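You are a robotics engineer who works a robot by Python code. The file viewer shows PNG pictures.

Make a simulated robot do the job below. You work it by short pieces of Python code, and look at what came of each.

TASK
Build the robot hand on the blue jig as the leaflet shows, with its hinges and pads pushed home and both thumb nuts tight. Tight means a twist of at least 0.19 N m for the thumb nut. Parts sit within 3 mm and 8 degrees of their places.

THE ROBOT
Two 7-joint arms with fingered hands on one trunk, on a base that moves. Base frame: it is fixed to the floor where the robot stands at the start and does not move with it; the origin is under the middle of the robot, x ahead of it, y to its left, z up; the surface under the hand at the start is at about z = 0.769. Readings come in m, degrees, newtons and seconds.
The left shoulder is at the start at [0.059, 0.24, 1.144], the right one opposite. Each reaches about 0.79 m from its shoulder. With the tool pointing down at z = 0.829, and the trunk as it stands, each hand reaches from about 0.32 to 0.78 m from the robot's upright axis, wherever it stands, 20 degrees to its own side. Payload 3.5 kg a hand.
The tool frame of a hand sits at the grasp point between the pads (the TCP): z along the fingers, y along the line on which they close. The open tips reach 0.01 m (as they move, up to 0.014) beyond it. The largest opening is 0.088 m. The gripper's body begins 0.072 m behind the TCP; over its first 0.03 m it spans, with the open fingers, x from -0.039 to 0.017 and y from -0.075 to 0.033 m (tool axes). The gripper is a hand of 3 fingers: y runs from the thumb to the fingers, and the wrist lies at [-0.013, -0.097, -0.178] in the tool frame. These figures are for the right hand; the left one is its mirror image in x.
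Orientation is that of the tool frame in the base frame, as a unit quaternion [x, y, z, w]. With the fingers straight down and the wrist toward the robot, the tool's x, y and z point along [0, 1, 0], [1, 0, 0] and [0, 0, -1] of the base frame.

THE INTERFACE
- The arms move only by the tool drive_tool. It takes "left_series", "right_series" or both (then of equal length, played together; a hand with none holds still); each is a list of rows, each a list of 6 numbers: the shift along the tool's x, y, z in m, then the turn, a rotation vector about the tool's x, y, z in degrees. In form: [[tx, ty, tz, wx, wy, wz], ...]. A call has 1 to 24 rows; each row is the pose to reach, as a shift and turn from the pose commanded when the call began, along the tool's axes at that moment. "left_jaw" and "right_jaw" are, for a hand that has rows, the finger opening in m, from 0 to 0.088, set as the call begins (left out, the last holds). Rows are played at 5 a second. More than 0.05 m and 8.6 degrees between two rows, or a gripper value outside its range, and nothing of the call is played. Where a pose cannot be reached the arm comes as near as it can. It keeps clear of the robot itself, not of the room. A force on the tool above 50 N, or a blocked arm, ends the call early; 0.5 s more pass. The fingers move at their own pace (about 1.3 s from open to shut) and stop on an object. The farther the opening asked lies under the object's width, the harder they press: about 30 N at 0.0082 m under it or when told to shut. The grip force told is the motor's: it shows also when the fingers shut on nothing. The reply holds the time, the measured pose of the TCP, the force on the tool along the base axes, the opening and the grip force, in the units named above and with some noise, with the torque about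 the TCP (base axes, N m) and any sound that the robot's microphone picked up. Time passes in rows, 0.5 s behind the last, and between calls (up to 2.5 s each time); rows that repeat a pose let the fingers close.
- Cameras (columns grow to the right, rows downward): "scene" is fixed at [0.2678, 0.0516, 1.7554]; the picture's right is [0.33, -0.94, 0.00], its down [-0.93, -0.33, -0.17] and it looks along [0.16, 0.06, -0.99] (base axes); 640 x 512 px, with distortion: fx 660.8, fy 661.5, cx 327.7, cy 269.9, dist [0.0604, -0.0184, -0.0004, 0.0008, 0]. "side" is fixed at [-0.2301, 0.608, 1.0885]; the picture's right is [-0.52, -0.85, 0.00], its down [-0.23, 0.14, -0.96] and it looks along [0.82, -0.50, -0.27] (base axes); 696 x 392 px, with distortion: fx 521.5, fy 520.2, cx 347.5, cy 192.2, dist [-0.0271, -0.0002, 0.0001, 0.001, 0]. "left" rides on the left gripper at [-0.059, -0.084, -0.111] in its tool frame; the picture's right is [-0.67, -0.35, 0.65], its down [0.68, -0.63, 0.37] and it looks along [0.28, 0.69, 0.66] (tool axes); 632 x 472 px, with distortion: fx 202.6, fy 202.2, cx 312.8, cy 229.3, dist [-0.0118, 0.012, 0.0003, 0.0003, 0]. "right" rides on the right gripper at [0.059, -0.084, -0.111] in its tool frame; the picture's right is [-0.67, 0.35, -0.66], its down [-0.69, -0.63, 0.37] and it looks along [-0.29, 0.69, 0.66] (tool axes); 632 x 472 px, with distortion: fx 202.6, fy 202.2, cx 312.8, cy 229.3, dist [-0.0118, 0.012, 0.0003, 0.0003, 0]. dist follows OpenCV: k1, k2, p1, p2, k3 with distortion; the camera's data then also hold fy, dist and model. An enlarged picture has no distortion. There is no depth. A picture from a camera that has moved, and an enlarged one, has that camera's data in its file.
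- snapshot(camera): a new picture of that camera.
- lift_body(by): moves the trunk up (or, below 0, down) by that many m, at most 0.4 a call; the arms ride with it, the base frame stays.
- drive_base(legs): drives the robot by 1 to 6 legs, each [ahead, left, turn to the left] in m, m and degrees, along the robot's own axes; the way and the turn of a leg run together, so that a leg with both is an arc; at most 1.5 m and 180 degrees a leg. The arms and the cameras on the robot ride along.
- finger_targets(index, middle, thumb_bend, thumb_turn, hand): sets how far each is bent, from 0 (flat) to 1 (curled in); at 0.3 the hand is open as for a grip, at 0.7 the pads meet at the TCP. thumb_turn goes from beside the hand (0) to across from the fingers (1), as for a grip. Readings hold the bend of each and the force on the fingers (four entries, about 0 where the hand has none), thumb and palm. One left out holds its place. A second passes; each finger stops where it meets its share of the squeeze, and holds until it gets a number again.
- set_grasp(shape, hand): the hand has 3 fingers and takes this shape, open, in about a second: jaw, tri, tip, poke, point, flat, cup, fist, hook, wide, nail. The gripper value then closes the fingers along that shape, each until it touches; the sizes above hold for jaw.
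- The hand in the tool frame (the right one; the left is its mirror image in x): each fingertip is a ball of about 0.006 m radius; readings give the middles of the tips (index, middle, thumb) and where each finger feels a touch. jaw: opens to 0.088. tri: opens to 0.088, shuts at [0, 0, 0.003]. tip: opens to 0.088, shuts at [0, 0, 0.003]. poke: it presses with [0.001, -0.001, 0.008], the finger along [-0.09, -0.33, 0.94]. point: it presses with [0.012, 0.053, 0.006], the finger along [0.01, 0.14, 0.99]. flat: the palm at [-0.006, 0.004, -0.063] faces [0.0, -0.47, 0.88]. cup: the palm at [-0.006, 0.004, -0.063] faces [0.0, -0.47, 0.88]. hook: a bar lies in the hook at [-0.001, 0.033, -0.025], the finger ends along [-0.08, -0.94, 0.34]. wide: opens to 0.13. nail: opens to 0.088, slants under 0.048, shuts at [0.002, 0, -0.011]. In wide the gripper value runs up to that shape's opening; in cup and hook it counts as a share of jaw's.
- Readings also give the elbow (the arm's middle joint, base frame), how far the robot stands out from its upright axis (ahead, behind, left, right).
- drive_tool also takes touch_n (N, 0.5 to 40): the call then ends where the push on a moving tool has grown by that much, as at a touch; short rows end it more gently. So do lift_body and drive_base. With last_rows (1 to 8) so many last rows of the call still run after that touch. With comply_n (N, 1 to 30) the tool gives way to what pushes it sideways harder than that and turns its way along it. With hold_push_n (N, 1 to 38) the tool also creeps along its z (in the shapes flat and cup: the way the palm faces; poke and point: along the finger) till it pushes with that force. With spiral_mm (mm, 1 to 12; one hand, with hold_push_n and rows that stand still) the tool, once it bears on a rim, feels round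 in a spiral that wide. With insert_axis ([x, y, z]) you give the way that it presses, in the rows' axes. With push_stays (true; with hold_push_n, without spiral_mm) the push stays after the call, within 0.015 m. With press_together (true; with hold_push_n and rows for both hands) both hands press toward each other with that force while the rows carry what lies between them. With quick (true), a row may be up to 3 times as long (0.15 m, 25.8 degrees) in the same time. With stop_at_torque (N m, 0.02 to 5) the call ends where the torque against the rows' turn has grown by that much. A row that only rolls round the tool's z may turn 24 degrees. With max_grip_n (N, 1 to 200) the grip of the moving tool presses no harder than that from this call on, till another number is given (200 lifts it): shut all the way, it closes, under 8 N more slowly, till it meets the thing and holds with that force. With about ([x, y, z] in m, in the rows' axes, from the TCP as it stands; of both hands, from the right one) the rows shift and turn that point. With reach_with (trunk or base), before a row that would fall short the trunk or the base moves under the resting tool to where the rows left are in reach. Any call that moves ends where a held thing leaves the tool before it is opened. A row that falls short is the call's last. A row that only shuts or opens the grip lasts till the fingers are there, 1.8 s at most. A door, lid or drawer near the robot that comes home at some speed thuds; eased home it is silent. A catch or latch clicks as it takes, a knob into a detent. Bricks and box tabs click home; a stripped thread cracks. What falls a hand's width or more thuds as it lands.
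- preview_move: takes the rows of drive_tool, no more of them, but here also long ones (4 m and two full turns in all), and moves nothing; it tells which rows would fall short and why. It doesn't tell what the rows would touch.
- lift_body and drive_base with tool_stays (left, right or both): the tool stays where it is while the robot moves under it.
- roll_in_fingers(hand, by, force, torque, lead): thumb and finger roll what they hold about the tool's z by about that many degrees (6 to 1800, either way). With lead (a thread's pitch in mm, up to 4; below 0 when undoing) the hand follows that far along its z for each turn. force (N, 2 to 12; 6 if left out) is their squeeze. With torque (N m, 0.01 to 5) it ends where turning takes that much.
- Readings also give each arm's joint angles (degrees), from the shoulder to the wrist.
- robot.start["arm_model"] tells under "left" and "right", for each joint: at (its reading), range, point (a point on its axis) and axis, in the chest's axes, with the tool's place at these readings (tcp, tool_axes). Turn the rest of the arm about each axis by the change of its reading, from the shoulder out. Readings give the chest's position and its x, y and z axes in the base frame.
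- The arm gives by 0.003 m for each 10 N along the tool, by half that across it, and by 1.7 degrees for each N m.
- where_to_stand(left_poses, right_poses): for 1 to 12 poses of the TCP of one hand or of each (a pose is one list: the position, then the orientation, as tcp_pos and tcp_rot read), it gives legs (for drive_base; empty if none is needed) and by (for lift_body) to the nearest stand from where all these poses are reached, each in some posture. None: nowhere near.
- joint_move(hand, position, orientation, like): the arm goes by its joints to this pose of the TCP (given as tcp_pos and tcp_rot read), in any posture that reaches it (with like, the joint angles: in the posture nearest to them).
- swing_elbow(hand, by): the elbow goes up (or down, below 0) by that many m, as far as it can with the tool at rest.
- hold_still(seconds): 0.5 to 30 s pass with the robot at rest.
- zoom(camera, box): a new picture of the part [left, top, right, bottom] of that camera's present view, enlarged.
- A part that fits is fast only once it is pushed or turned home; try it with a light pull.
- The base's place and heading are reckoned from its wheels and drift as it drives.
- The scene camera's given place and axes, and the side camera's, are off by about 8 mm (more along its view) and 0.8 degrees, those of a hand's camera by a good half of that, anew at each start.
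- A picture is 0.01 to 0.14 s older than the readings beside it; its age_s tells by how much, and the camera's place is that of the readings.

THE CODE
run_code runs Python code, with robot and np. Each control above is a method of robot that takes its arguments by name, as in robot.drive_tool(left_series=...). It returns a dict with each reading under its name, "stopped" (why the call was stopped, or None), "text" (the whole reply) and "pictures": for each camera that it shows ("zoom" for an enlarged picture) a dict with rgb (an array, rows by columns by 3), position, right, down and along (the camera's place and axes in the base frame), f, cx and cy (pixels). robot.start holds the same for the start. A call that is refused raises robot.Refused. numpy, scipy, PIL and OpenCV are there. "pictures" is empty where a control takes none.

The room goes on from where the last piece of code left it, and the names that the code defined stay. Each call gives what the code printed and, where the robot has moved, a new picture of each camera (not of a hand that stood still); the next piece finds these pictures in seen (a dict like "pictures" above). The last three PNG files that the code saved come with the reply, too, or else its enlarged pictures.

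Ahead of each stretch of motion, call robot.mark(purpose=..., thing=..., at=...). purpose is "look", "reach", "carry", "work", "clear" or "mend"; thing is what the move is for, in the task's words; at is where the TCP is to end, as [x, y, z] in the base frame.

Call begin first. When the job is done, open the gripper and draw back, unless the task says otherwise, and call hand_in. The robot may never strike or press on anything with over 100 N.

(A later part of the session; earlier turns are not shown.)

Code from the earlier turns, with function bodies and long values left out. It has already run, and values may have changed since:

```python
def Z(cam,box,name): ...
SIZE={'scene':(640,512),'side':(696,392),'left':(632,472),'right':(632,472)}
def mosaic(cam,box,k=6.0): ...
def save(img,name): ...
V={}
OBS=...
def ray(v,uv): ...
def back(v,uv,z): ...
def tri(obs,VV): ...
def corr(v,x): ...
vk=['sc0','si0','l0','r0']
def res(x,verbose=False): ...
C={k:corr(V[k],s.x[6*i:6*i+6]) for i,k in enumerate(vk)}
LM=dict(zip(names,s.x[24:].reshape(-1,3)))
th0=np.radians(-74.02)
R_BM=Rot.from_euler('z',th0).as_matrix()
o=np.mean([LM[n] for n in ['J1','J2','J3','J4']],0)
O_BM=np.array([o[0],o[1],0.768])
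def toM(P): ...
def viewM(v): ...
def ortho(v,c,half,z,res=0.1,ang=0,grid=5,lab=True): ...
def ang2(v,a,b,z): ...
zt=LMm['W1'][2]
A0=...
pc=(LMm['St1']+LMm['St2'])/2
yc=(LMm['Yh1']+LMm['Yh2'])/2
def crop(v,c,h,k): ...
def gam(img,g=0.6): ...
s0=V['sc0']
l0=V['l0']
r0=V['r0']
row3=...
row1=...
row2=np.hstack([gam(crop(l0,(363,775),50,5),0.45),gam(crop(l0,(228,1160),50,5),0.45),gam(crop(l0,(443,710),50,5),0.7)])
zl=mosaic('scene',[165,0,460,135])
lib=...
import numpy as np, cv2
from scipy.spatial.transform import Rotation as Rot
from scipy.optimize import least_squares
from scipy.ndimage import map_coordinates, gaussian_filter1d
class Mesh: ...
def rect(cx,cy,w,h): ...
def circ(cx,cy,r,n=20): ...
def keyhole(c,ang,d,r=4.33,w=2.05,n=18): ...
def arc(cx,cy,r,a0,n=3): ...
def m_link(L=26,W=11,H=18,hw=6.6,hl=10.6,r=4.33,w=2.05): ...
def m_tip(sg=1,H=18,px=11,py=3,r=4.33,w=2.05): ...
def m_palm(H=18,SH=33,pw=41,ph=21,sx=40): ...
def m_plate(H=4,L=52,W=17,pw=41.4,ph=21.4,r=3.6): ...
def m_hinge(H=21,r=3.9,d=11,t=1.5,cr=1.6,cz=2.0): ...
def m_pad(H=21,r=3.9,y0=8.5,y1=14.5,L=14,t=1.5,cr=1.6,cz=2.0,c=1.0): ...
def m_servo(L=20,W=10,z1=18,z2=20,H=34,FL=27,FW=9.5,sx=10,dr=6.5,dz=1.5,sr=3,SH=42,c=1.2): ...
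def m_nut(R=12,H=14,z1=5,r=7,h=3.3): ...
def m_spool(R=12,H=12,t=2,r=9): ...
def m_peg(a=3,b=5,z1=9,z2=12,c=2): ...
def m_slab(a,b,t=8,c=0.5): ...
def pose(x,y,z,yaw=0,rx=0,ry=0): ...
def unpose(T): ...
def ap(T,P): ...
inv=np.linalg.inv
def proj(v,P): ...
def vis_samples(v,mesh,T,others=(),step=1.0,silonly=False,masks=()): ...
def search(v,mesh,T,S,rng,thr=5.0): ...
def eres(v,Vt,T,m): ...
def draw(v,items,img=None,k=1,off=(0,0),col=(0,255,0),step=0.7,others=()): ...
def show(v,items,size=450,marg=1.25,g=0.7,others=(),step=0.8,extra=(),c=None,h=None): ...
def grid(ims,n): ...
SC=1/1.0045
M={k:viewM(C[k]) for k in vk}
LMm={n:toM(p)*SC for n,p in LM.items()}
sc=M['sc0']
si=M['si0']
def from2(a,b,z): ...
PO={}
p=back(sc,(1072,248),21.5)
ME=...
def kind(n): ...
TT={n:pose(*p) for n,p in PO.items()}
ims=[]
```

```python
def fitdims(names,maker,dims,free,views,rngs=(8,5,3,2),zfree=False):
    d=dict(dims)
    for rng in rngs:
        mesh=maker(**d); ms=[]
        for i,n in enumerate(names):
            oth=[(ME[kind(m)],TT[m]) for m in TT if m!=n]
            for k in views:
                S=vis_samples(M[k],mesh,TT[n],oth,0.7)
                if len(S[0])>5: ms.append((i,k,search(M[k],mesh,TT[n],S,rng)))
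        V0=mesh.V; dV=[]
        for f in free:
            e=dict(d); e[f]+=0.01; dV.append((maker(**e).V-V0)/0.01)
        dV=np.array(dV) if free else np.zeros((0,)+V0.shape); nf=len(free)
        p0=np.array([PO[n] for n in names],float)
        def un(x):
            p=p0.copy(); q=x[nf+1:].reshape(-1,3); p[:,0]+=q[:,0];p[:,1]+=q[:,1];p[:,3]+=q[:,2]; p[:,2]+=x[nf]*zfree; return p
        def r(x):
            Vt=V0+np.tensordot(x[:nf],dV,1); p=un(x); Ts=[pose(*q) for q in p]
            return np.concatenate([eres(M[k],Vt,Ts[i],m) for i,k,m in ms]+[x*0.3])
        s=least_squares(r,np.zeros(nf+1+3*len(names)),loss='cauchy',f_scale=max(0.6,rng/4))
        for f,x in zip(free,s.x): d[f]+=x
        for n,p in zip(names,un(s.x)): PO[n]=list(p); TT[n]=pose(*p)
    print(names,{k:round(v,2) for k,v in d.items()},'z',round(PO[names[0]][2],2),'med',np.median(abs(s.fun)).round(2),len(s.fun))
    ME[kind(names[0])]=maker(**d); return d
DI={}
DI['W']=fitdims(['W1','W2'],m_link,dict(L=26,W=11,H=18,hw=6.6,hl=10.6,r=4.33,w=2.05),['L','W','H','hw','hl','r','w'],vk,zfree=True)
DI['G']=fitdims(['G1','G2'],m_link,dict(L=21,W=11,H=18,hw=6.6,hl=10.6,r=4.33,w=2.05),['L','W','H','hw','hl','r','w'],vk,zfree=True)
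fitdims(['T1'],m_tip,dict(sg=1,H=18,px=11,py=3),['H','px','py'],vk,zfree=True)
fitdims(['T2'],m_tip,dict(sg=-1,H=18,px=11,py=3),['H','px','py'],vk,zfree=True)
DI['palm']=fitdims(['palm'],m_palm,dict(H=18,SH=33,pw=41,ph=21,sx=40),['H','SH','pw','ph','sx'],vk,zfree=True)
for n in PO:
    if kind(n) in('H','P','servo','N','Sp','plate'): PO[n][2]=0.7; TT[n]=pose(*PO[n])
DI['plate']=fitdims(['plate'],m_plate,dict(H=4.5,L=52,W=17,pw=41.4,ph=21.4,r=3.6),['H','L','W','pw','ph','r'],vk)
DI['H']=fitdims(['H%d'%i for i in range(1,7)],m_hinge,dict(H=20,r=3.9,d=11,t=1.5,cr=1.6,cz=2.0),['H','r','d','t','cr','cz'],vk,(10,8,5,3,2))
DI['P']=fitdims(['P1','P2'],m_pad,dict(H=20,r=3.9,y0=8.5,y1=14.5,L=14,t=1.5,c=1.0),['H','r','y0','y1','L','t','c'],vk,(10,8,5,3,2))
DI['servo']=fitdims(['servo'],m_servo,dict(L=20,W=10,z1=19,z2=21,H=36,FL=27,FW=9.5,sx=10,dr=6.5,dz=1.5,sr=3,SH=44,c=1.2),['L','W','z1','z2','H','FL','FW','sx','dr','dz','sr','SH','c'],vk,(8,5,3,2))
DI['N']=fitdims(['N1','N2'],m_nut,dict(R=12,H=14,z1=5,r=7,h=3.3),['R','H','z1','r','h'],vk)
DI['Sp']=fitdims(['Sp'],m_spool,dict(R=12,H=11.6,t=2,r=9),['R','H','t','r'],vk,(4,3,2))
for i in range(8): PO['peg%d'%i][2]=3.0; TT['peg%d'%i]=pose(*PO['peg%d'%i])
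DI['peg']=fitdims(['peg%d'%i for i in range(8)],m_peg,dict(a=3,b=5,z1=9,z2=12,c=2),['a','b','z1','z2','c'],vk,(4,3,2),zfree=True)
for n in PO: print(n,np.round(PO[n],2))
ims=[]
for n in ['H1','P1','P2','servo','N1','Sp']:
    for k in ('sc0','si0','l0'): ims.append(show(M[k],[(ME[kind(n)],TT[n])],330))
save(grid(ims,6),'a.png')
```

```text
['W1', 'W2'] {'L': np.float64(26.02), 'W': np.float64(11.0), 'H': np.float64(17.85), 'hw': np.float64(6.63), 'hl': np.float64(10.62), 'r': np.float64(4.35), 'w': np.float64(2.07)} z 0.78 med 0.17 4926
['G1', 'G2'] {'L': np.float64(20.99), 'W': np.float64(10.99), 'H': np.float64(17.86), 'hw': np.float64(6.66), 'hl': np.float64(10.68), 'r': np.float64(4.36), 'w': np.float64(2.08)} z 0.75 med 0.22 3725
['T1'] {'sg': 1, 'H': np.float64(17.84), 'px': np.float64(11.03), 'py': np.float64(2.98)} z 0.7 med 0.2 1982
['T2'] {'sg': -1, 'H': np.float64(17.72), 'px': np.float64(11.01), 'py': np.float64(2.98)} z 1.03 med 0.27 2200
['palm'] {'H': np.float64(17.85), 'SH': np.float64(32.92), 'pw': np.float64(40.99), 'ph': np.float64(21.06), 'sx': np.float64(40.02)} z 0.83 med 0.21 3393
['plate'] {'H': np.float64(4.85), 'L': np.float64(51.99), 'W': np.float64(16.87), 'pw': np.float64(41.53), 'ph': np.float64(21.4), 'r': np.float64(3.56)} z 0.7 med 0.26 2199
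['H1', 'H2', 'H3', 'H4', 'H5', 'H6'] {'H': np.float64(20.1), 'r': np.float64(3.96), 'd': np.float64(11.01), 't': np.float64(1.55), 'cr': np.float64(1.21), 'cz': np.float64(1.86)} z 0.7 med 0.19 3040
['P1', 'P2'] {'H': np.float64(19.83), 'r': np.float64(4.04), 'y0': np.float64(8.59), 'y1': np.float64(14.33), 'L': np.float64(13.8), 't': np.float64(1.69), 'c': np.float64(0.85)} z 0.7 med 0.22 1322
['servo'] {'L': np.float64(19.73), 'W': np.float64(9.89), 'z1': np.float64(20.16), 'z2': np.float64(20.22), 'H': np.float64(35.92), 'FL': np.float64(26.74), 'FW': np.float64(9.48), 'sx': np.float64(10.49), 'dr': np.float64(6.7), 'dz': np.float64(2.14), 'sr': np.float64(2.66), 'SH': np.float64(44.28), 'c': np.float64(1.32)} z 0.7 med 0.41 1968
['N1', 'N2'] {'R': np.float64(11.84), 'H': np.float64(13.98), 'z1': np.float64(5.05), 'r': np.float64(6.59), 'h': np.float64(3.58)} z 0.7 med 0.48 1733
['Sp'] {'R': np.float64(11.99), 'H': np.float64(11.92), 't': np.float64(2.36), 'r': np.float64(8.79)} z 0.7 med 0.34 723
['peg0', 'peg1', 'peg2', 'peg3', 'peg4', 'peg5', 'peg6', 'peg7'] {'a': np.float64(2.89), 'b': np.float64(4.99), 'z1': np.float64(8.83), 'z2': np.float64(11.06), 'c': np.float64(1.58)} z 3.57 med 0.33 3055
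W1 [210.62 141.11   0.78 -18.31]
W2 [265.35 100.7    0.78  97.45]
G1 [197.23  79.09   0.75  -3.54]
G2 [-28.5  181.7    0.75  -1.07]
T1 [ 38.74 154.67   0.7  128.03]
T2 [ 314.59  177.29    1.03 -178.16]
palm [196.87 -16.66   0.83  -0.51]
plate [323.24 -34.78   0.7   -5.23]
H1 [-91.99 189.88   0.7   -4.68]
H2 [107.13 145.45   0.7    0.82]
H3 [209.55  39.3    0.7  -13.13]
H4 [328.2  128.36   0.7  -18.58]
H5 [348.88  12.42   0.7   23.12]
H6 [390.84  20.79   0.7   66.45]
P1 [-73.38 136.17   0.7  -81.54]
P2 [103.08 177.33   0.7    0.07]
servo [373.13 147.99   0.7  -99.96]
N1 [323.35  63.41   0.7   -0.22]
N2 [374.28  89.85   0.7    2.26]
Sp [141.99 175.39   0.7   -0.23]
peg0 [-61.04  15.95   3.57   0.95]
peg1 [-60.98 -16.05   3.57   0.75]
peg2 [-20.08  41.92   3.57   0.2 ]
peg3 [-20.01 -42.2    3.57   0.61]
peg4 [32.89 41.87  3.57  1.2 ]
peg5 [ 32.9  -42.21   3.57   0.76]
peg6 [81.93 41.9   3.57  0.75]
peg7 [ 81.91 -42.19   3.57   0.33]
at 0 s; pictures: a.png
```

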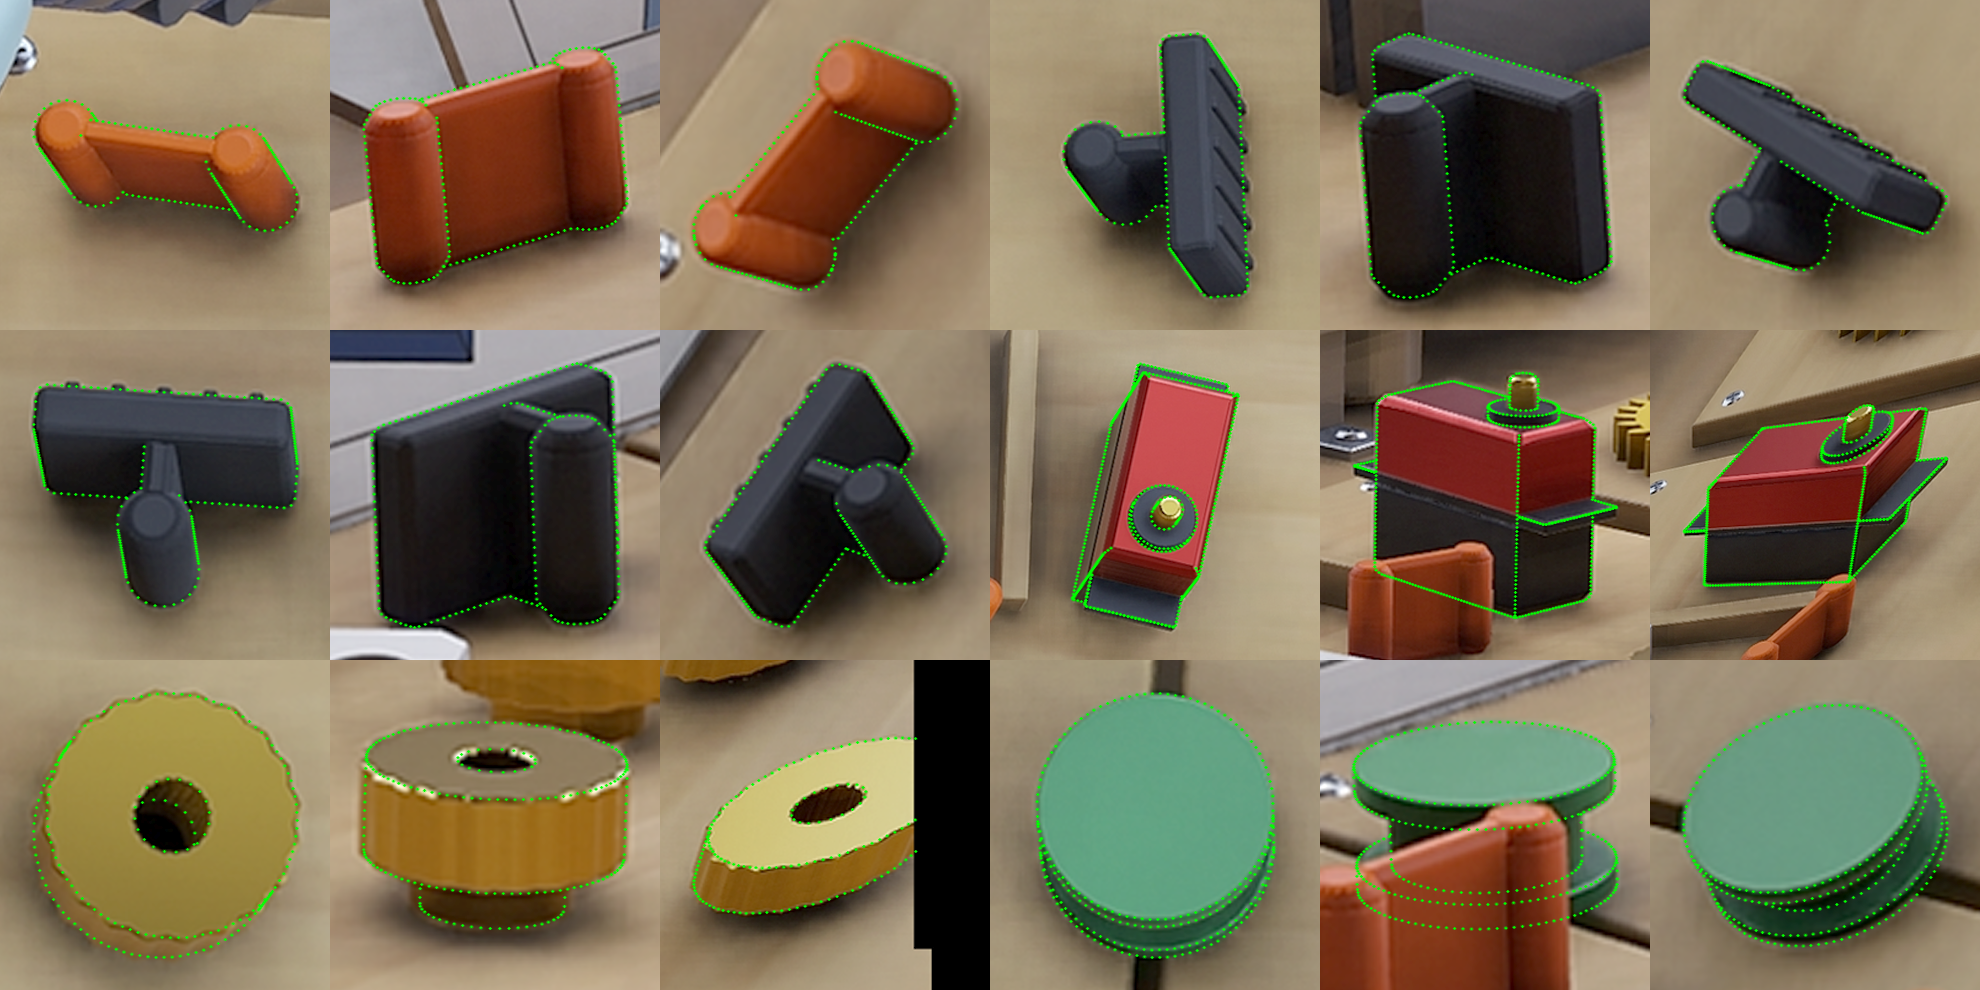

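```python
from scipy.sparse import lil_matrix
ME.update(W=m_link(26,r=4.35,w=2.07),G=m_link(21,r=4.35,w=2.07),T1=m_tip(1,r=4.35,w=2.07),T2=m_tip(-1,r=4.35,w=2.07),palm=m_palm(),plate=m_plate(5,52,16.95,41.5,21.4,3.56),
 H=m_hinge(20.1,3.97,11,1.55,1.2,1.86),P=m_pad(19.95,4.0,8.55,14.4,13.85,1.6,1.2,1.86,0.85),servo=m_servo(19.8,9.9,18.1,20.3,36,26.8,9.5,10.5,6.7,2.1,2.66,44.3,1.3),
 N=m_nut(11.84,14,5.05,6.6,3.58),Sp=m_spool(12,12,2.4,8.8),peg=m_peg(2.92,4.98,8.9,11.1,1.58))
Z0=0.65
for k in M: M[k]['pos']=M[k]['pos']-[0,0,Z0]
for n in PO: PO[n][2]=3.0 if n.startswith('peg') else 0.0
PEG=[(-61,16),(-61,-16),(-20,42),(-20,-42),(33,42),(33,-42),(82,42),(82,-42)]
for i,p in enumerate(PEG): PO['peg%d'%i]=[p[0],p[1],3.0,0]
TT={n:pose(*p) for n,p in PO.items()}
parts=[n for n in PO if not n.startswith('peg')]
def corrm(v,x):
    w=dict(v); w['pos']=v['pos']+v['R']@x[:3]; w['R']=v['R']@Rot.from_rotvec(np.asarray(x[3:6])/1000).as_matrix(); return w
for rng in (3,2):
    ms=[]
    for n in PO:
        oth=[(ME[kind(m)],TT[m]) for m in TT if m!=n]
        for k in vk:
            S=vis_samples(M[k],ME[kind(n)],TT[n],oth,1.0)
            if len(S[0])>5: ms.append((n,k,search(M[k],ME[kind(n)],TT[n],S,rng)))
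    def un(x):
        VV={k:corrm(M[k],x[6*i:6*i+6]) for i,k in enumerate(vk)}; P={n:list(p) for n,p in PO.items()}
        for i,n in enumerate(parts):
            P[n][0]+=x[25+3*i];P[n][1]+=x[26+3*i];P[n][3]+=x[27+3*i]
        for i in range(8): P['peg%d'%i][2]+=x[24]
        return VV,P
    def r(x):
        VV,P=un(x); Ts={n:pose(*p) for n,p in P.items()}
        return np.concatenate([eres(VV[k],ME[kind(n)].V,Ts[n],m) for n,k,m in ms]+[x*0.1])
    s=least_squares(r,np.zeros(25+3*len(parts)),loss='cauchy',f_scale=0.6,max_nfev=15)
    M,PO=un(s.x); TT={n:pose(*p) for n,p in PO.items()}
    print(s.x[:25].round(2),np.median(abs(s.fun)))
for n in PO: print(n,np.round(PO[n],2))
# screws
SCR={}
for n in OBS:
    if n[0] in 'JABCD': SCR[n]=tri(OBS[n],M); print(n,SCR[n].round(2))
AM=robot.start['arm_model']; ST=robot.start
print(ST['chest position'],ST['chest axes'])
```

```text
[ 2.62 -1.46 -0.3  -1.25 -2.51 -0.38 -0.07 -0.31  0.12 -0.27  0.01  0.12 -0.55 -0.68  0.49 -1.94  1.99  0.17  0.79 -1.68  0.94 -3.17 -3.01 -2.69 -0.  ] 0.19850804971393
[ 0.14  0.01  0.05  0.01 -0.14 -0.02 -0.02 -0.05 -0.01 -0.06  0.01 -0.01 -0.02 -0.04  0.02 -0.13  0.09  0.02 -0.03 -0.05 -0.02 -0.1   0.05 -0.07  0.01] 0.18671465522216543
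W1 [210.62 141.26   0.   -18.28]
W2 [265.37 100.89   0.    97.48]
G1 [197.3   79.27   0.    -3.48]
G2 [-28.53 181.82   0.    -1.05]
T1 [ 38.73 154.76   0.   128.07]
T2 [ 314.55  177.48    0.   -178.1 ]
palm [197.05 -16.43   0.    -0.48]
plate [323.3  -34.57   0.    -5.23]
H1 [-92.04 189.97   0.    -4.58]
H2 [107.16 145.6    0.     0.81]
H3 [209.67  39.49   0.   -13.12]
H4 [328.18 128.56   0.   -18.54]
H5 [348.95  12.7    0.    23.15]
H6 [390.89  21.1    0.    66.5 ]
P1 [-73.43 136.23   0.   -81.24]
P2 [103.07 177.4    0.     0.24]
servo [ 373.06  148.16    0.   -100.01]
N1 [323.43  63.67   0.     2.18]
N2 [374.28  90.1    0.     5.21]
Sp [141.95 175.5    0.    -0.73]
peg0 [-61.    16.     3.01   0.  ]
peg1 [-61.   -16.     3.01   0.  ]
peg2 [-20.    42.     3.01   0.  ]
peg3 [-20.   -42.     3.01   0.  ]
peg4 [33.   42.    3.01  0.  ]
peg5 [ 33.   -42.     3.01   0.  ]
peg6 [82.   42.    3.01  0.  ]
peg7 [ 82.   -42.     3.01   0.  ]
J1 [115.01  63.02   3.76]
J2 [115.11 -62.98   3.49]
J3 [-114.92  -62.94    3.86]
J4 [-115.08   63.24    3.63]
A1 [132.09 207.23   0.88]
A2 [132.08 108.21   0.31]
A3 [-116.01  108.1     0.54]
B1 [151.19 207.47   0.38]
B2 [415.45 207.63   0.02]
B3 [415.39 -66.86   0.31]
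B4 [151.06 -66.88   0.28]
C1 [449.66 202.74  -0.09]
C2 [450.3   63.94  -2.74]
D1 [460.42 -61.91  -5.09]
D2 [460.7  248.83  -5.61]
[0.0146, 0.0017, 1.1481] [[0.9898, -0.0001, -0.1426], [0.0, 1.0, -0.0007], [0.1426, 0.0007, 0.9898]]
at 0 s; pictures: none, as the robot has not moved
```

```python
# base(mm) <- map
BM=np.eye(4); BM[:3,:3]=R_BM; BM[:3,3]=O_BM*1000+[0,0,1.0]
def Tq(p,q):
    T=np.eye(4); T[:3,:3]=Rot.from_quat(q).as_matrix(); T[:3,3]=np.array(p)*1000; return T
def tcp(r,h='left'): return Tq(r[h+'_tcp_pos'],r[h+'_tcp_rot'])
def handM(x,y,z,psi):
    c,s=np.cos(np.radians(psi)),np.sin(np.radians(psi)); Y=np.array([c,s,0]); Zv=np.array([0,0,-1.]); T=np.eye(4); T[:3,:3]=np.stack([np.cross(Y,Zv),Y,Zv],1); T[:3,3]=x,y,z; return T
def chest(r):
    T=np.eye(4); T[:3,:3]=np.array(r['chest axes']).T; T[:3,3]=np.array(r['chest position'])*1000; return T
def fk(h,q,all_=False):
    a=AM[h]; T=np.eye(4); pts=[];axs=[]
    for i in range(7):
        p=np.array(a['point'][i])*1000; ax=np.array(a['axis'][i]); ax=ax/np.linalg.norm(ax)
        pts.append(T[:3,:3]@p+T[:3,3]); axs.append(T[:3,:3]@ax)
        R=Rot.from_rotvec(ax*np.radians(q[i]-a['at'][i])).as_matrix(); G=np.eye(4); G[:3,:3]=R; G[:3,3]=p-R@p; T=T@G
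    E=np.eye(4); E[:3,:3]=np.array(a['tool_axes']).T; E[:3,3]=np.array(a['tcp'])*1000
    return (T@E,np.array(pts),np.array(axs)) if all_ else T@E
CH=chest(ST)
print(CH@fk('left',ST['left_joint angles']),tcp(ST))
def ik(h,TB,q0,it=60,ch=None,mid=0.0):
    Tg=inv(CH if ch is None else ch)@TB; q=np.array(q0,float); lo,hi=np.array(AM[h]['range']).T
    for _ in range(it):
        T,p,a=fk(h,q,True); e=np.r_[(Tg[:3,3]-T[:3,3])/300,Rot.from_matrix(Tg[:3,:3]@T[:3,:3].T).as_rotvec()]
        if np.linalg.norm(e)<1e-3 and not mid: break
        J=np.vstack([np.cross(a,T[:3,3]-p).T/300,a.T]); free=np.ones(7,bool)
        for _ in range(2):
            Jf=J*free; dq=np.degrees(Jf.T@np.linalg.solve(Jf@Jf.T+1e-3*np.eye(6),e)); free&=~(((q<=lo+3)&(dq<0))|((q>=hi-3)&(dq>0)))
        if mid:
            N=np.eye(7)-np.linalg.pinv(J)@J; dq+=N@(-mid*((q-(lo+hi)/2)/((hi-lo)/2))**3*10)
        q=np.clip(q+dq*min(1,15/max(abs(dq).max(),1e-9)),lo+3,hi-3)
    return q,np.linalg.norm(e)
def rel(T0,T):
    D=inv(T0)@T; return [float(x) for x in np.r_[D[:3,3]/1000,np.degrees(Rot.from_matrix(D[:3,:3]).as_rotvec())]]
def prev(h,Ts,T0):
    try:
        r=robot.preview_move(**{h+'_series':[rel(T0,T) for T in Ts]}); return r['text']
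    except robot.Refused as e: return 'REFUSED '+str(e)
TL=tcp(ST); print(inv(BM)@TL)
print(prev('left',[BM@handM(197,-8,60,89.5),BM@handM(197,-8,12,89.5),BM@handM(197,-8,60,89.5),BM@handM(-80,0,60,0),BM@handM(-80,0,15,0)],TL))
for nm,(x,y) in dict(jigF=(82,42),jigN=(82,-42),srv=(-88,0),T1=(39,155),T2=(314,177),servo=(373,148)).items():
    for sg in (-1,1):
        ps=[74+sg*a for a in range(0,260,20)]
        print(nm,sg,ps[-1],prev('left',[BM@handM(x,y,40,p) for p in ps],TL))
```

```text
[[ -0.0006   1.       0.0015 440.2472]
 [  1.       0.0006  -0.0012 342.4293]
 [ -0.0012   0.0015  -1.     998.2227]
 [  0.       0.       0.       1.    ]] [[  0.       1.      -0.0042 444.    ]
 [  1.       0.       0.0014 343.3   ]
 [  0.0014  -0.0042  -1.     995.1   ]
 [  0.       0.       0.       1.    ]]
[[ -0.9614   0.2753  -0.0025 -45.9001]
 [  0.2753   0.9614  -0.0037  86.9085]
 [  0.0014  -0.0042  -1.     226.1   ]
 [  0.       0.       0.       1.    ]]
every row is in reach
left fingertips at the last pose, as now bent (base frame): [[0.359, 0.302, 0.783], [0.373, 0.305, 0.782], [0.337, 0.398, 0.784]]
jigF -1 -166 left hand would fall short: row 10, 11, 12, 13 (row 10: the arm would meet the robot's body; short by 0.0 m and 98.0 degrees; another posture of the arm reaches the last pose; with reach_with the robot looks for a place from which the rows are in reach)
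left fingertips at the last pose, as now bent (base frame): [[0.415, 0.251, 0.809], [0.403, 0.245, 0.808], [0.461, 0.163, 0.81]]
jigF 1 314 left hand would fall short: row 6, 7, 8, 9, 10, 11 (row 6: the arm would meet the robot's body; short by 0.0 m and 17.0 degrees; another posture of the arm reaches the last pose; with reach_with the robot looks for a place from which the rows are in reach)
left fingertips at the last pose, as now bent (base frame): [[0.407, 0.166, 0.809], [0.418, 0.158, 0.808], [0.461, 0.249, 0.81]]
jigN -1 -166 left hand would fall short: row 10, 11, 12, 13 (row 10: the arm would meet the robot's body; short by 0.0 m and 108.0 degrees; another posture of the arm reaches the last pose; with reach_with the robot looks for a place from which the rows are in reach)
left fingertips at the last pose, as now bent (base frame): [[0.335, 0.228, 0.808], [0.322, 0.222, 0.807], [0.38, 0.14, 0.81]]
jigN 1 314 left hand would fall short: row 5, 6, 7, 8, 9, 10, 11 (row 5: the arm would meet the robot's body; short by 0.0 m and 8.0 degrees; another posture of the arm reaches the last pose; with reach_with the robot looks for a place from which the rows are in reach)
left fingertips at the last pose, as now bent (base frame): [[0.326, 0.143, 0.809], [0.338, 0.135, 0.808], [0.38, 0.226, 0.81]]
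srv -1 -166 left hand would fall short: row 10, 11, 12, 13 (row 10: the arm would meet the robot's body; short by 0.0 m and 69.0 degrees; another posture of the arm reaches the last pose; with reach_with the robot looks for a place from which the rows are in reach)
left fingertips at the last pose, as now bent (base frame): [[0.328, 0.403, 0.808], [0.316, 0.397, 0.807], [0.373, 0.315, 0.809]]
srv 1 314 left hand would fall short: row 7, 8, 9, 10, 11 (row 7: the arm would meet the robot's body; short by 0.0 m and 8.0 degrees; another posture of the arm reaches the last pose; with reach_with the robot looks for a place from which the rows are in reach)
left fingertips at the last pose, as now bent (base frame): [[0.32, 0.318, 0.808], [0.331, 0.31, 0.807], [0.373, 0.401, 0.809]]
T1 -1 -166 left hand would fall short: row 10, 11, 13 (row 10: joint 7 at its end (1 is at the shoulder); short by 0.0 m and 27.0 degrees; another posture of the arm reaches the last pose; with reach_with the robot looks for a place from which the rows are in reach)
left fingertips at the last pose, as now bent (base frame): [[0.512, 0.324, 0.809], [0.499, 0.317, 0.808], [0.557, 0.235, 0.81]]
T1 1 314 left hand would fall short: row 9, 10, 11, 12, 13 (row 9: joint 7 at its end (1 is at the shoulder); short by 0.0 m and 7.0 degrees; another posture of the arm reaches the last pose; with reach_with the robot looks for a place from which the rows are in reach)
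left fingertips at the last pose, as now bent (base frame): [[0.503, 0.239, 0.809], [0.515, 0.231, 0.808], [0.557, 0.322, 0.81]]
T2 -1 -166 left hand would fall short: row 6, 7, 8, 9, 10, 11, 12, 13 (row 6: the arm is stretched; short by 0.0 m and 18.0 degrees; no clear posture reaches the last pose from here; it does with the base 0.1 m ahead and 0.0 to the left and the trunk moved by -0.15; with reach_with the robot looks for a place from which the rows are in reach)
left fingertips at the last pose, as now bent (base frame): [[0.609, 0.065, 0.81], [0.597, 0.059, 0.809], [0.654, -0.023, 0.811]]
T2 1 314 left hand would fall short: row 4, 5, 6, 7, 8, 9, 10, 11, 12, 13 (row 4: the arm is stretched; short by 0.001 m and 5.0 degrees; the last pose is in reach with the trunk moved by -0.2 m; with reach_with the robot looks for a place from which the rows are in reach)
left fingertips at the last pose, as now bent (base frame): [[0.6, -0.02, 0.81], [0.612, -0.027, 0.809], [0.654, 0.064, 0.811]]
servo -1 -166 left hand would fall short: row 6, 7, 8, 9, 10, 11, 12, 13 (row 6: the arm is stretched; short by 0.002 m and 20.0 degrees; no clear posture reaches the last pose from here; it does with the base 0.071 m ahead and -0.071 to the left and the trunk moved by -0.15; with reach_with the robot looks for a place from which the rows are in reach)
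left fingertips at the last pose, as now bent (base frame): [[0.597, 0.001, 0.81], [0.585, -0.006, 0.809], [0.643, -0.088, 0.811]]
servo 1 314 left hand would fall short: row 4, 5, 6, 7, 8, 9, 10, 11, 12, 13 (row 4: the arm is stretched; short by 0.001 m and 20.0 degrees; the last pose is in reach with the trunk moved by -0.2 m; with reach_with the robot looks for a place from which the rows are in reach)
left fingertips at the last pose, as now bent (base frame): [[0.589, -0.084, 0.81], [0.6, -0.092, 0.809], [0.643, -0.001, 0.811]]
at 0 s; pictures: scene, side
```

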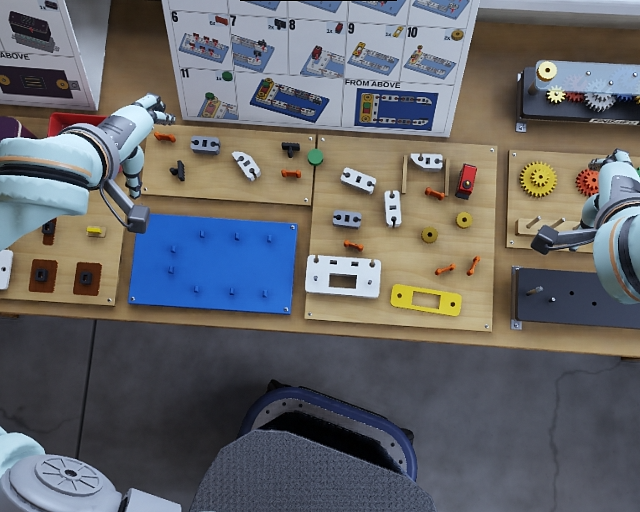

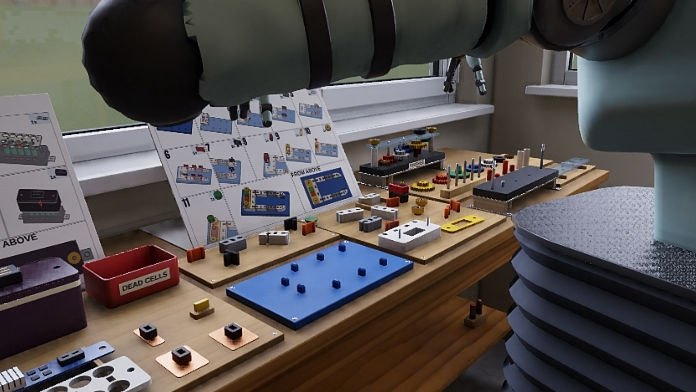

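```python
def sweep(a,b,n,z=70):
    return [BM@handM(a[0]+(b[0]-a[0])*t,a[1]+(b[1]-a[1])*t,z,a[2]+(b[2]-a[2])*t) for t in np.linspace(0,1,n)]
def pp(a,b,za=12,zb=15,h='left',T0=None):
    return prev(h,[BM@handM(a[0],a[1],70,a[2]),BM@handM(a[0],a[1],za,a[2])]+sweep(a,b,7)+[BM@handM(b[0],b[1],zb,b[2])],TL if T0 is None else T0).split('\n')[0]
print('T2',pp((314,177,91.9),(82,42,-90)))
print('T1',pp((39,155,38),(82,-42,-90)))
print('T1b',pp((39,155,218),(82,-42,90)))
print('servo',pp((373,148,80),(-88,0,-90),30,33))
print('plate',pp((323,-35,84.8),(-88,0,0),4,28))
print('W2',pp((265,101,7.5),(-20,42,90)))
print('H4',pp((328,128,71.5),(57,42,90)))
print('H5',pp((349,13,113),(57,-42,90)))
print('H6',pp((391,21,156.5),(57,-42,90)))
print('H6',pp((391,21,-23.5),(57,-42,90)))
print('N2',pp((374,90,60),(-88,40,60)))
print('P1',pp((-73,136,8.8),(93,39,-90)))
print('P1b',pp((-73,136,188.8),(93,39,90)))
print('P1c',pp((-73,136,98.8),(93,39,0)))
TR=tcp(ST,'right')
print('R servo',pp((373,148,-10),(-88,0,180),30,33,'right',TR))
print('R servo',pp((373,148,80),(-88,0,270),30,33,'right',TR))
print('R T2',pp((314,177,91.9),(82,42,270),12,15,'right',TR))
print('R H6',pp((391,21,156.5),(57,-42,90),12,15,'right',TR))
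print('R H5',pp((349,13,113),(57,42,90),12,15,'right',TR))
def rawview(p,cam):
    K=np.array([[p['f'],0,p['cx']],[0,p['fy'],p['cy']],[0,0,1]]); K2=K.copy(); K2[1,1]=p['f']
    img=cv2.undistort(p['rgb'],K,np.array(p['dist']),None,K2)
    return dict(cam=cam,rgb=img,f=p['f'],cx=p['cx'],cy=p['cy'],pos=np.array(p['position']),R=np.stack([p['right'],p['down'],p['along']],1))
RV={c:rawview(ST['pictures'][c],c) for c in SIZE}
for c,k in dict(scene='sc0',side='si0',left='l0',right='r0').items(): RV[c]['pos']=M[k]['pos']; RV[c]['R']=M[k]['R']
print('BL',tri(dict(sc0=(432,61),l0=(97,1061)),M),'BR',tri(dict(sc0=(2025,164),l0=(615,310),r0=(718,217)),M))
print('TL',tri(dict(left=(204,178),side=(148,124)),RV))
print('TR',tri(dict(right=(291,0),side=(311,62)),RV))
print('shoulder in map',ap(inv(BM),[59,240,1144]),ap(inv(BM),[0,0,769]))
```

```text
T2 every row is in reach
T1 every row is in reach
T1b left hand would fall short: row 1, 2, 3, 4, 5, 6, 7, 8, 9, 10 (row 1: joint 3, 7 at its end (1 is at the shoulder); short by 0.059 m and 45.0 degrees; another posture of the arm reaches the last pose; with reach_with the robot looks for a place from which the rows are in reach)
servo every row is in reach
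plate every row is in reach
W2 every row is in reach
H4 every row is in reach
H5 left hand would fall short: row 5, 6, 7, 8, 9, 10 (row 5: the arm would meet the robot's body; short by 0.011 m and 1.0 degrees; another posture of the arm reaches the last pose; with reach_with the robot looks for a place from which the rows are in reach)
H6 left hand would fall short: row 1, 2, 3, 4, 5, 6, 7, 8, 9, 10 (row 1: the arm would meet the robot's body; short by 0.102 m and 18.0 degrees; another posture of the arm reaches the last pose; with reach_with the robot looks for a place from which the rows are in reach)
H6 every row is in reach
N2 every row is in reach
P1 every row is in reach
P1b left hand would fall short: row 1, 2, 3, 4, 5, 6, 7 (row 1: joint 3, 7 at its end (1 is at the shoulder); short by 0.031 m and 22.0 degrees; another posture of the arm reaches the last pose; with reach_with the robot looks for a place from which the rows are in reach)
P1c every row is in reach
R servo right hand would fall short: row 1, 2, 3, 4, 9, 10 (row 1: the arm is stretched; short by 0.014 m and 6.0 degrees; no clear posture reaches the last pose from here; it does with the base 0.0 m ahead and 0.1 to the left; with reach_with the robot looks for a place from which the rows are in reach)
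R servo right hand would fall short: row 7, 8, 9, 10 (row 7: the arm would meet the robot's body; short by 0.047 m and 18.0 degrees; no clear posture reaches the last pose from here; it does with the base 0.0 m ahead and 0.2 to the left and the trunk moved by -0.15; with reach_with the robot looks for a place from which the rows are in reach)
R T2 right hand would fall short: row 5, 6, 7, 8, 9, 10 (row 5: joint 7 at its end (1 is at the shoulder); short by 0.043 m and 28.0 degrees; no clear posture reaches the last pose from here; it does with the base 0.071 m ahead and 0.071 to the left and the trunk moved by -0.15; with reach_with the robot looks for a place from which the rows are in reach)
R H6 every row is in reach
R H5 every row is in reach
BL [-71.3987 226.1827  -5.4437] BR [349.0477 226.5894  -4.5102]
TL [-64.6838 361.8961 224.6192]
TR [346.4522 373.6849 272.2455]
shoulder in map [ -52.583 -311.653  375.   ] [ 161.9    -434.4455    0.    ]
at 0 s; pictures: scene, side
```

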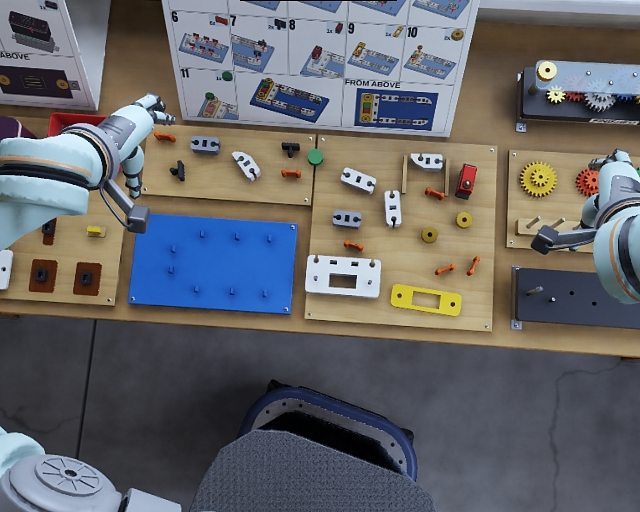

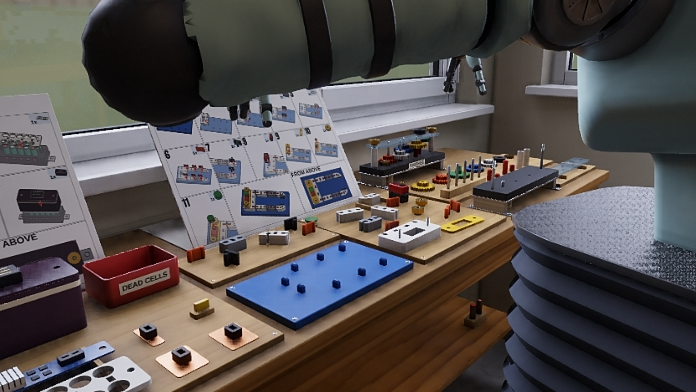

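```python
def camT(p):
    T=np.eye(4); R=np.stack([p['right'],p['down'],p['along']],1); U,_,Vt=np.linalg.svd(R); T[:3,:3]=U@Vt; T[:3,3]=np.array(p['position'])*1000; return T
def vT(v): T=np.eye(4); T[:3,:3]=v['R']; T[:3,3]=v['pos']; return T
def setT(v,T): v['R']=T[:3,:3].copy(); v['pos']=T[:3,3].copy(); return v
LOG=[]; MNT={}; XC={}
for h,k in (('left','l0'),('right','r0')):
    Tc=camT(ST['pictures'][h]); T0=Tq(ST[h+'_tcp_pos'],[.70711,.70711,0,0]); MNT[h]=inv(T0)@Tc
    XC[h]=inv(Tc)@BM@vT(M[k]); print(h,MNT[h][:3,3],XC[h][:3,3],np.degrees(Rot.from_matrix(XC[h][:3,:3]).as_rotvec()))
LAST=dict(ST); TOOL={h:camT(ST['pictures'][h])@inv(MNT[h]) for h in MNT}
def upd(r,h,quiet=False):
    global LAST
    LAST=r; p=r['pictures'].get(h) or robot.snapshot(camera=h)['pictures'][h]
    Tc=camT(p); TOOL[h]=Tc@inv(MNT[h]); LOG.append((h,r['time'],tcp(r,h),Tc,{k:v for k,v in r.items() if k!='pictures'}))
    if not quiet:
        print('t',r['time'],'stopped:',r['stopped'],'| hand',hp(h).round(2),'w',r[h+'_width'],'grip',r[h+'_grip_force'],'F',r[h+'_wrist_force'],'Tq',r[h+'_wrist_torque'])
        print('  tips',r[h+'_fingertips'],'ff',r[h+'_finger forces'],'q',r[h+'_joint angles'])
        known=('time','left_','right_','trunk','robot x','stands','chest')
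        ex=[l for l in r['text'].split('\n') if not l.startswith(known)]
        if ex: print('  TEXT:',ex)
    return r
FLIP=np.array([[0,0,0,0],[0,0,0,0],[0,0,0,0],[0,0,0,1.]]); FLIP[:3,:3]=handM(0,0,0,0)[:3,:3]
def toolM(h='left'): return inv(BM)@TOOL[h]
def hp(h='left',T=None): return unpose((toolM(h) if T is None else T)@inv(FLIP))   # x,y,z,psi,tilt x,tilt y in the map
def HP(x,y,z,psi,rx=0,ry=0): return pose(x,y,z,psi,rx,ry)@FLIP
from scipy.interpolate import BSpline
def path(h,ctrl,step=35.,dstep=7.5,nmin=3,ease=0.55,start=None):
    # ctrl: control points (x,y,z,psi[,rx,ry]) of a clamped B-spline that begins where the hand is; psi is unwrapped by the caller
    c0=hp(h) if start is None else np.array(start,float)
    Cc=np.array([c0]+[list(c)+[0]*(6-len(c)) for c in ctrl],float)
    k=min(2,len(Cc)-1); n=len(Cc); t=np.r_[np.zeros(k),np.linspace(0,1,n-k+1),np.ones(k)]
    D=BSpline(t,Cc,k)(np.linspace(0,1,600)); d=np.diff(D,axis=0)
    s=np.r_[0,np.cumsum(np.maximum(np.linalg.norm(d[:,:3],axis=1)/step,np.linalg.norm(d[:,3:],axis=1)/dstep)+1e-9)]
    for e in (ease,ease*.7,ease*.4,0.1,0):
        N=max(nmin,int(np.ceil(s[-1]*(1+e*0.5))))
        if N<=24: break
    x=np.arange(1,N+1)/N; u=(1-e)*x+e*(3*x*x-2*x**3)
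    return [np.array([np.interp(ui*s[-1],s,D[:,j]) for j in range(6)]) for ui in u]
def rows(h,P): return [rel(TOOL[h],BM@HP(*p)) for p in P]
def check(h,P): return robot.preview_move(**{h+'_series':rows(h,P)})['text'].split('\n')[0]
def run(h,P,jaw=None,pre=True,quiet=False,**kw):
    if pre:
        c=check(h,P)
        if not c.startswith('every'): raise RuntimeError(c)
    a={h+'_series':rows(h,P)}
    if jaw is not None: a[h+'_jaw']=jaw/1000
    return upd(robot.drive_tool(**a,**kw),h,quiet)
def mark(purpose,thing,p): robot.mark(purpose=purpose,thing=thing,at=[round(float(x),4) for x in ap(BM,np.array(p[:3],float))/1000])
gp=ap(TT['palm'],[0,8,0]); print(gp,hp())
P=path('left',[(150,10,150,89.5),(gp[0],gp[1],100,89.5),(gp[0],gp[1],55,89.5)])
print(len(P))
mark('reach','palm',(gp[0],gp[1],18))
r=run('left',P,jaw=72)
print(r['text']); print(r['pictures'].keys())
```

```text
left [ -59.3  -84.5 -110.7] [ 1.9871 -1.784   3.6517] [-0.5916  0.6148 -0.1046]
right [  58.6  -84.6 -112.1] [-2.0132 -4.2657 -0.1236] [-0.4985 -0.1674  0.2204]
[197.1188  -8.4304   0.    ] [-45.9001  86.9085 226.1     74.02     0.       0.    ]
13
t 3.8 stopped: None | hand [196.98  -7.39  56.12  89.19   0.21   0.21] w 0.0718 grip 0.2 F [0.0, -0.7, 1.0] Tq [0.01, -0.01, 0.02]
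  tips [[-0.0041, 0.0426, 0.0021], [0.0088, 0.0422, 0.003], [0.0003, -0.0434, 0.0035]] ff [0.1, 0.0, 0.1, 0.0, 0.0, 0.1] q [53.1, 35.3, -65.5, 122.0, 67.4, -133.7, 145.3]
  TEXT: ["left joints allow a turn about the tool's z of: [330.0, -10.0]"]
time: 3.8
left_tcp_pos: [0.4191, 0.0817, 0.8257]
left_tcp_rot: [0.607, 0.795, 0.001, 0.0]
left_wrist_force: [0.0, -0.7, 1.0]
left_wrist_torque: [0.01, -0.01, 0.02]
left_width: 0.0718
left_grip_force: 0.2
left_shape: jaw
left_bend: [0.38, 0.37, 0.37, 0.98]
left_finger forces: [0.1, 0.0, 0.1, 0.0, 0.0, 0.1]
left_fingertips: [[-0.0041, 0.0426, 0.0021], [0.0088, 0.0422, 0.003], [0.0003, -0.0434, 0.0035]]
left_joint angles: [53.1, 35.3, -65.5, 122.0, 67.4, -133.7, 145.3]
left_elbow: [0.2905, 0.3536, 0.9781]
right_tcp_pos: [0.5574, -0.1627, 1.0005]
right_tcp_rot: [0.707, 0.707, -0.001, 0.0]
right_wrist_force: [0.1, 0.4, -1.2]
right_wrist_torque: [0.0, 0.02, 0.01]
right_width: 0.0877
right_grip_force: 0.0
right_shape: jaw
right_bend: [0.3, 0.3, 0.3, 0.97]
right_finger forces: [0.0, 0.1, 0.0, 0.1, 0.1, 0.0]
right_fingertips: [[0.0052, 0.0494, 0.0015], [-0.0089, 0.0496, 0.003], [0.0001, -0.0493, 0.0021]]
right_joint angles: [99.6, 64.7, -86.1, 109.0, -137.7, 77.6, -127.0]
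right_elbow: [0.3086, -0.4139, 1.2272]
left joints allow a turn about the tool's z of: [330.0, -10.0]
trunk travel left (down, up): [-0.225, 0.23]
robot x, y, heading: [-0.003, 0.0039, 0.0]
stands out: [0.622, 0.23, 0.414, 0.486]
chest position: [0.0149, -0.0013, 1.148]
chest axes: [[0.9898, 0.0001, -0.1421], [0.0, 1.0, 0.0004], [0.1421, -0.0004, 0.9898]]
dict_keys([])
at 4 s; pictures: scene, left, side
```

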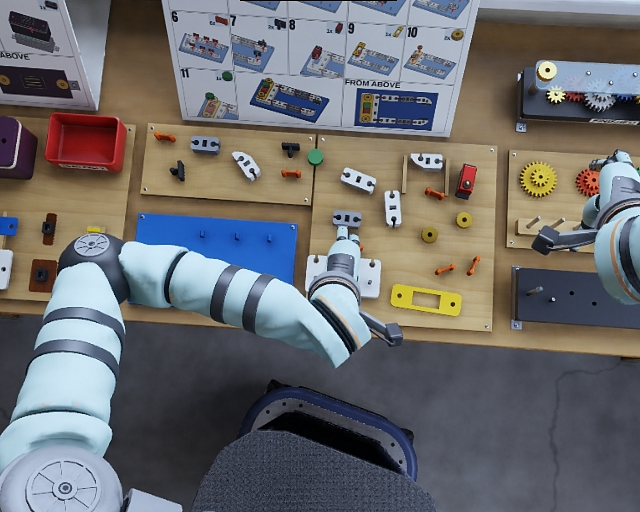

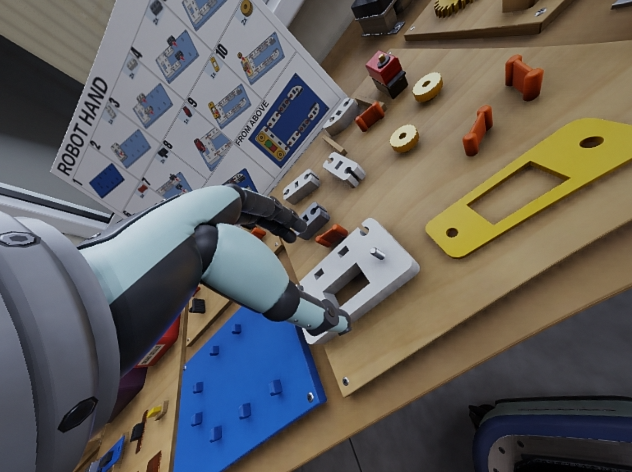

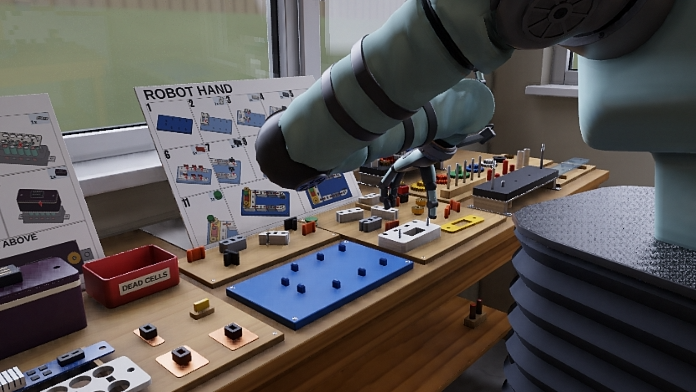

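```python
FIX={'scene':vT(M['sc0']),'side':vT(M['si0'])}
def view(cam,box,k=6.0):
    v=mosaic(cam,box,k)
    if cam in FIX: return setT(v,FIX[cam])
    T=vT(v); T[:3,3]*=1000; v['rep']=T
    return setT(v,inv(BM)@T@XC[cam])
def camnow(cam): return FIX[cam] if cam in FIX else inv(BM)@TOOL[cam]@MNT[cam]@XC[cam]
def boxof(cam,P,marg=4):
    p=ST['pictures'][cam]; T=camnow(cam); q=ap(inv(T),P)
    uv=cv2.projectPoints(q,np.zeros(3),np.zeros(3),np.array([[p['f'],0,p['cx']],[0,p['fy'],p['cy']],[0,0,1]]),np.array(p['dist']))[0][:,0]
    W,H=SIZE[cam]; return [max(0,uv[:,0].min()-marg),max(0,uv[:,1].min()-marg),min(W,uv[:,0].max()+marg),min(H,uv[:,1].max()+marg)]
def items(ns): return [(ME[kind(n)],TT[n]) for n in ns]
def pts(ns): return np.vstack([ap(T,m.V) for m,T in items(ns)])
def handcaps(h='left',r=None):
    r=LAST if r is None else r; T=toolM(h); s=1 if h=='left' else -1; tp=np.array(r[h+'_fingertips'])*1000; out=[]
    for t in tp[:2]:
        k1=np.array([t[0]*1.5,t[1]*0.6+20,t[2]-30]); k2=np.array([t[0]*2,35,-70]); out+=[(t,k1,8.5),(k1,k2,12)]
    t=tp[2]; k1=np.array([t[0],t[1]*0.75-10,t[2]-28]); k2=np.array([0,-30,-75]); out+=[(t,k1,8.5),(k1,k2,16),(k2,np.array([0,-40,-110]),30)]
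    return [(ap(T,a),ap(T,b),rr) for a,b,rr in out]
def locate(v,ns,rngs=(14,8,4,2.5,2),step=1.0,prior=(3.,10.)):
    T0=vT(v)
    for rng in rngs:
        ms=[]
        for n in ns:
            oth=[(ME[kind(m)],TT[m]) for m in TT if m!=n]
            S=vis_samples(v,ME[kind(n)],TT[n],oth,step)
            if len(S[0])>5: ms.append((n,search(v,ME[kind(n)],TT[n],S,rng)))
        def r(x):
            w=corrm(v,x); D=inv(T0)@vT(w)
            return np.concatenate([eres(w,ME[kind(n)].V,TT[n],m) for n,m in ms]+[D[:3,3]/prior[0],Rot.from_matrix(D[:3,:3]).as_rotvec()*1000/prior[1]])
        s=least_squares(r,np.zeros(6),loss='cauchy',f_scale=max(0.5,rng/5)); setT(v,vT(corrm(v,s.x)))
    D=inv(T0)@vT(v); v['info']=s.jac.T@s.jac
    print('locate',len(s.fun),'med',np.median(abs(s.fun)).round(2),'shift',(v['pos']-T0[:3,3]).round(2),'rot',np.degrees(Rot.from_matrix(D[:3,:3]).as_rotvec()).round(2))
    return v
def overlay(v,ns,k=1.0,g=0.8):
    img=gam(cv2.resize(v['rgb'],None,fx=k,fy=k,interpolation=cv2.INTER_AREA),g); draw(v,items(ns),img,k,(0.5-0.5/k,)*2 if k!=1 else (0,0),step=1.5)
    for A,B,rr in v.get('caps',()):
        for Pp in (A,B):
            z=ap(inv(vT(v)),Pp)[2]
            if z>20: cv2.circle(img,tuple((proj(v,Pp)[0]*k).astype(int)),int(rr*v['f']/z*k),(255,0,255),1)
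    return img
v=view('left',[170,40,632,460],3); v['caps']=handcaps()
locate(v,list(TT)); CAL=[('left',v['rep'],vT(v),v['info'])]
save(overlay(v,list(TT)),'a.png')
vs=view('side',boxof('side',[[197,-60,0],[197,50,0],[197,-60,130],[197,50,130]],10))
img=gam(vs['rgb'],0.6)
for t in ap(toolM(),np.array(LAST['left_fingertips'])*1000):
    z=ap(inv(vT(vs)),t)[2]; cv2.circle(img,tuple(proj(vs,t)[0].astype(int)),int(6*vs['f']/z),(255,0,255),1)
save(cv2.resize(img,None,fx=1.5,fy=1.5,interpolation=cv2.INTER_CUBIC),'b.png')
```

```text
locate 4432 med 0.19 shift [ 2.18 -1.6   0.59] rot [-0.03  0.05 -0.03]
at 4 s; pictures: a.png, b.png
```

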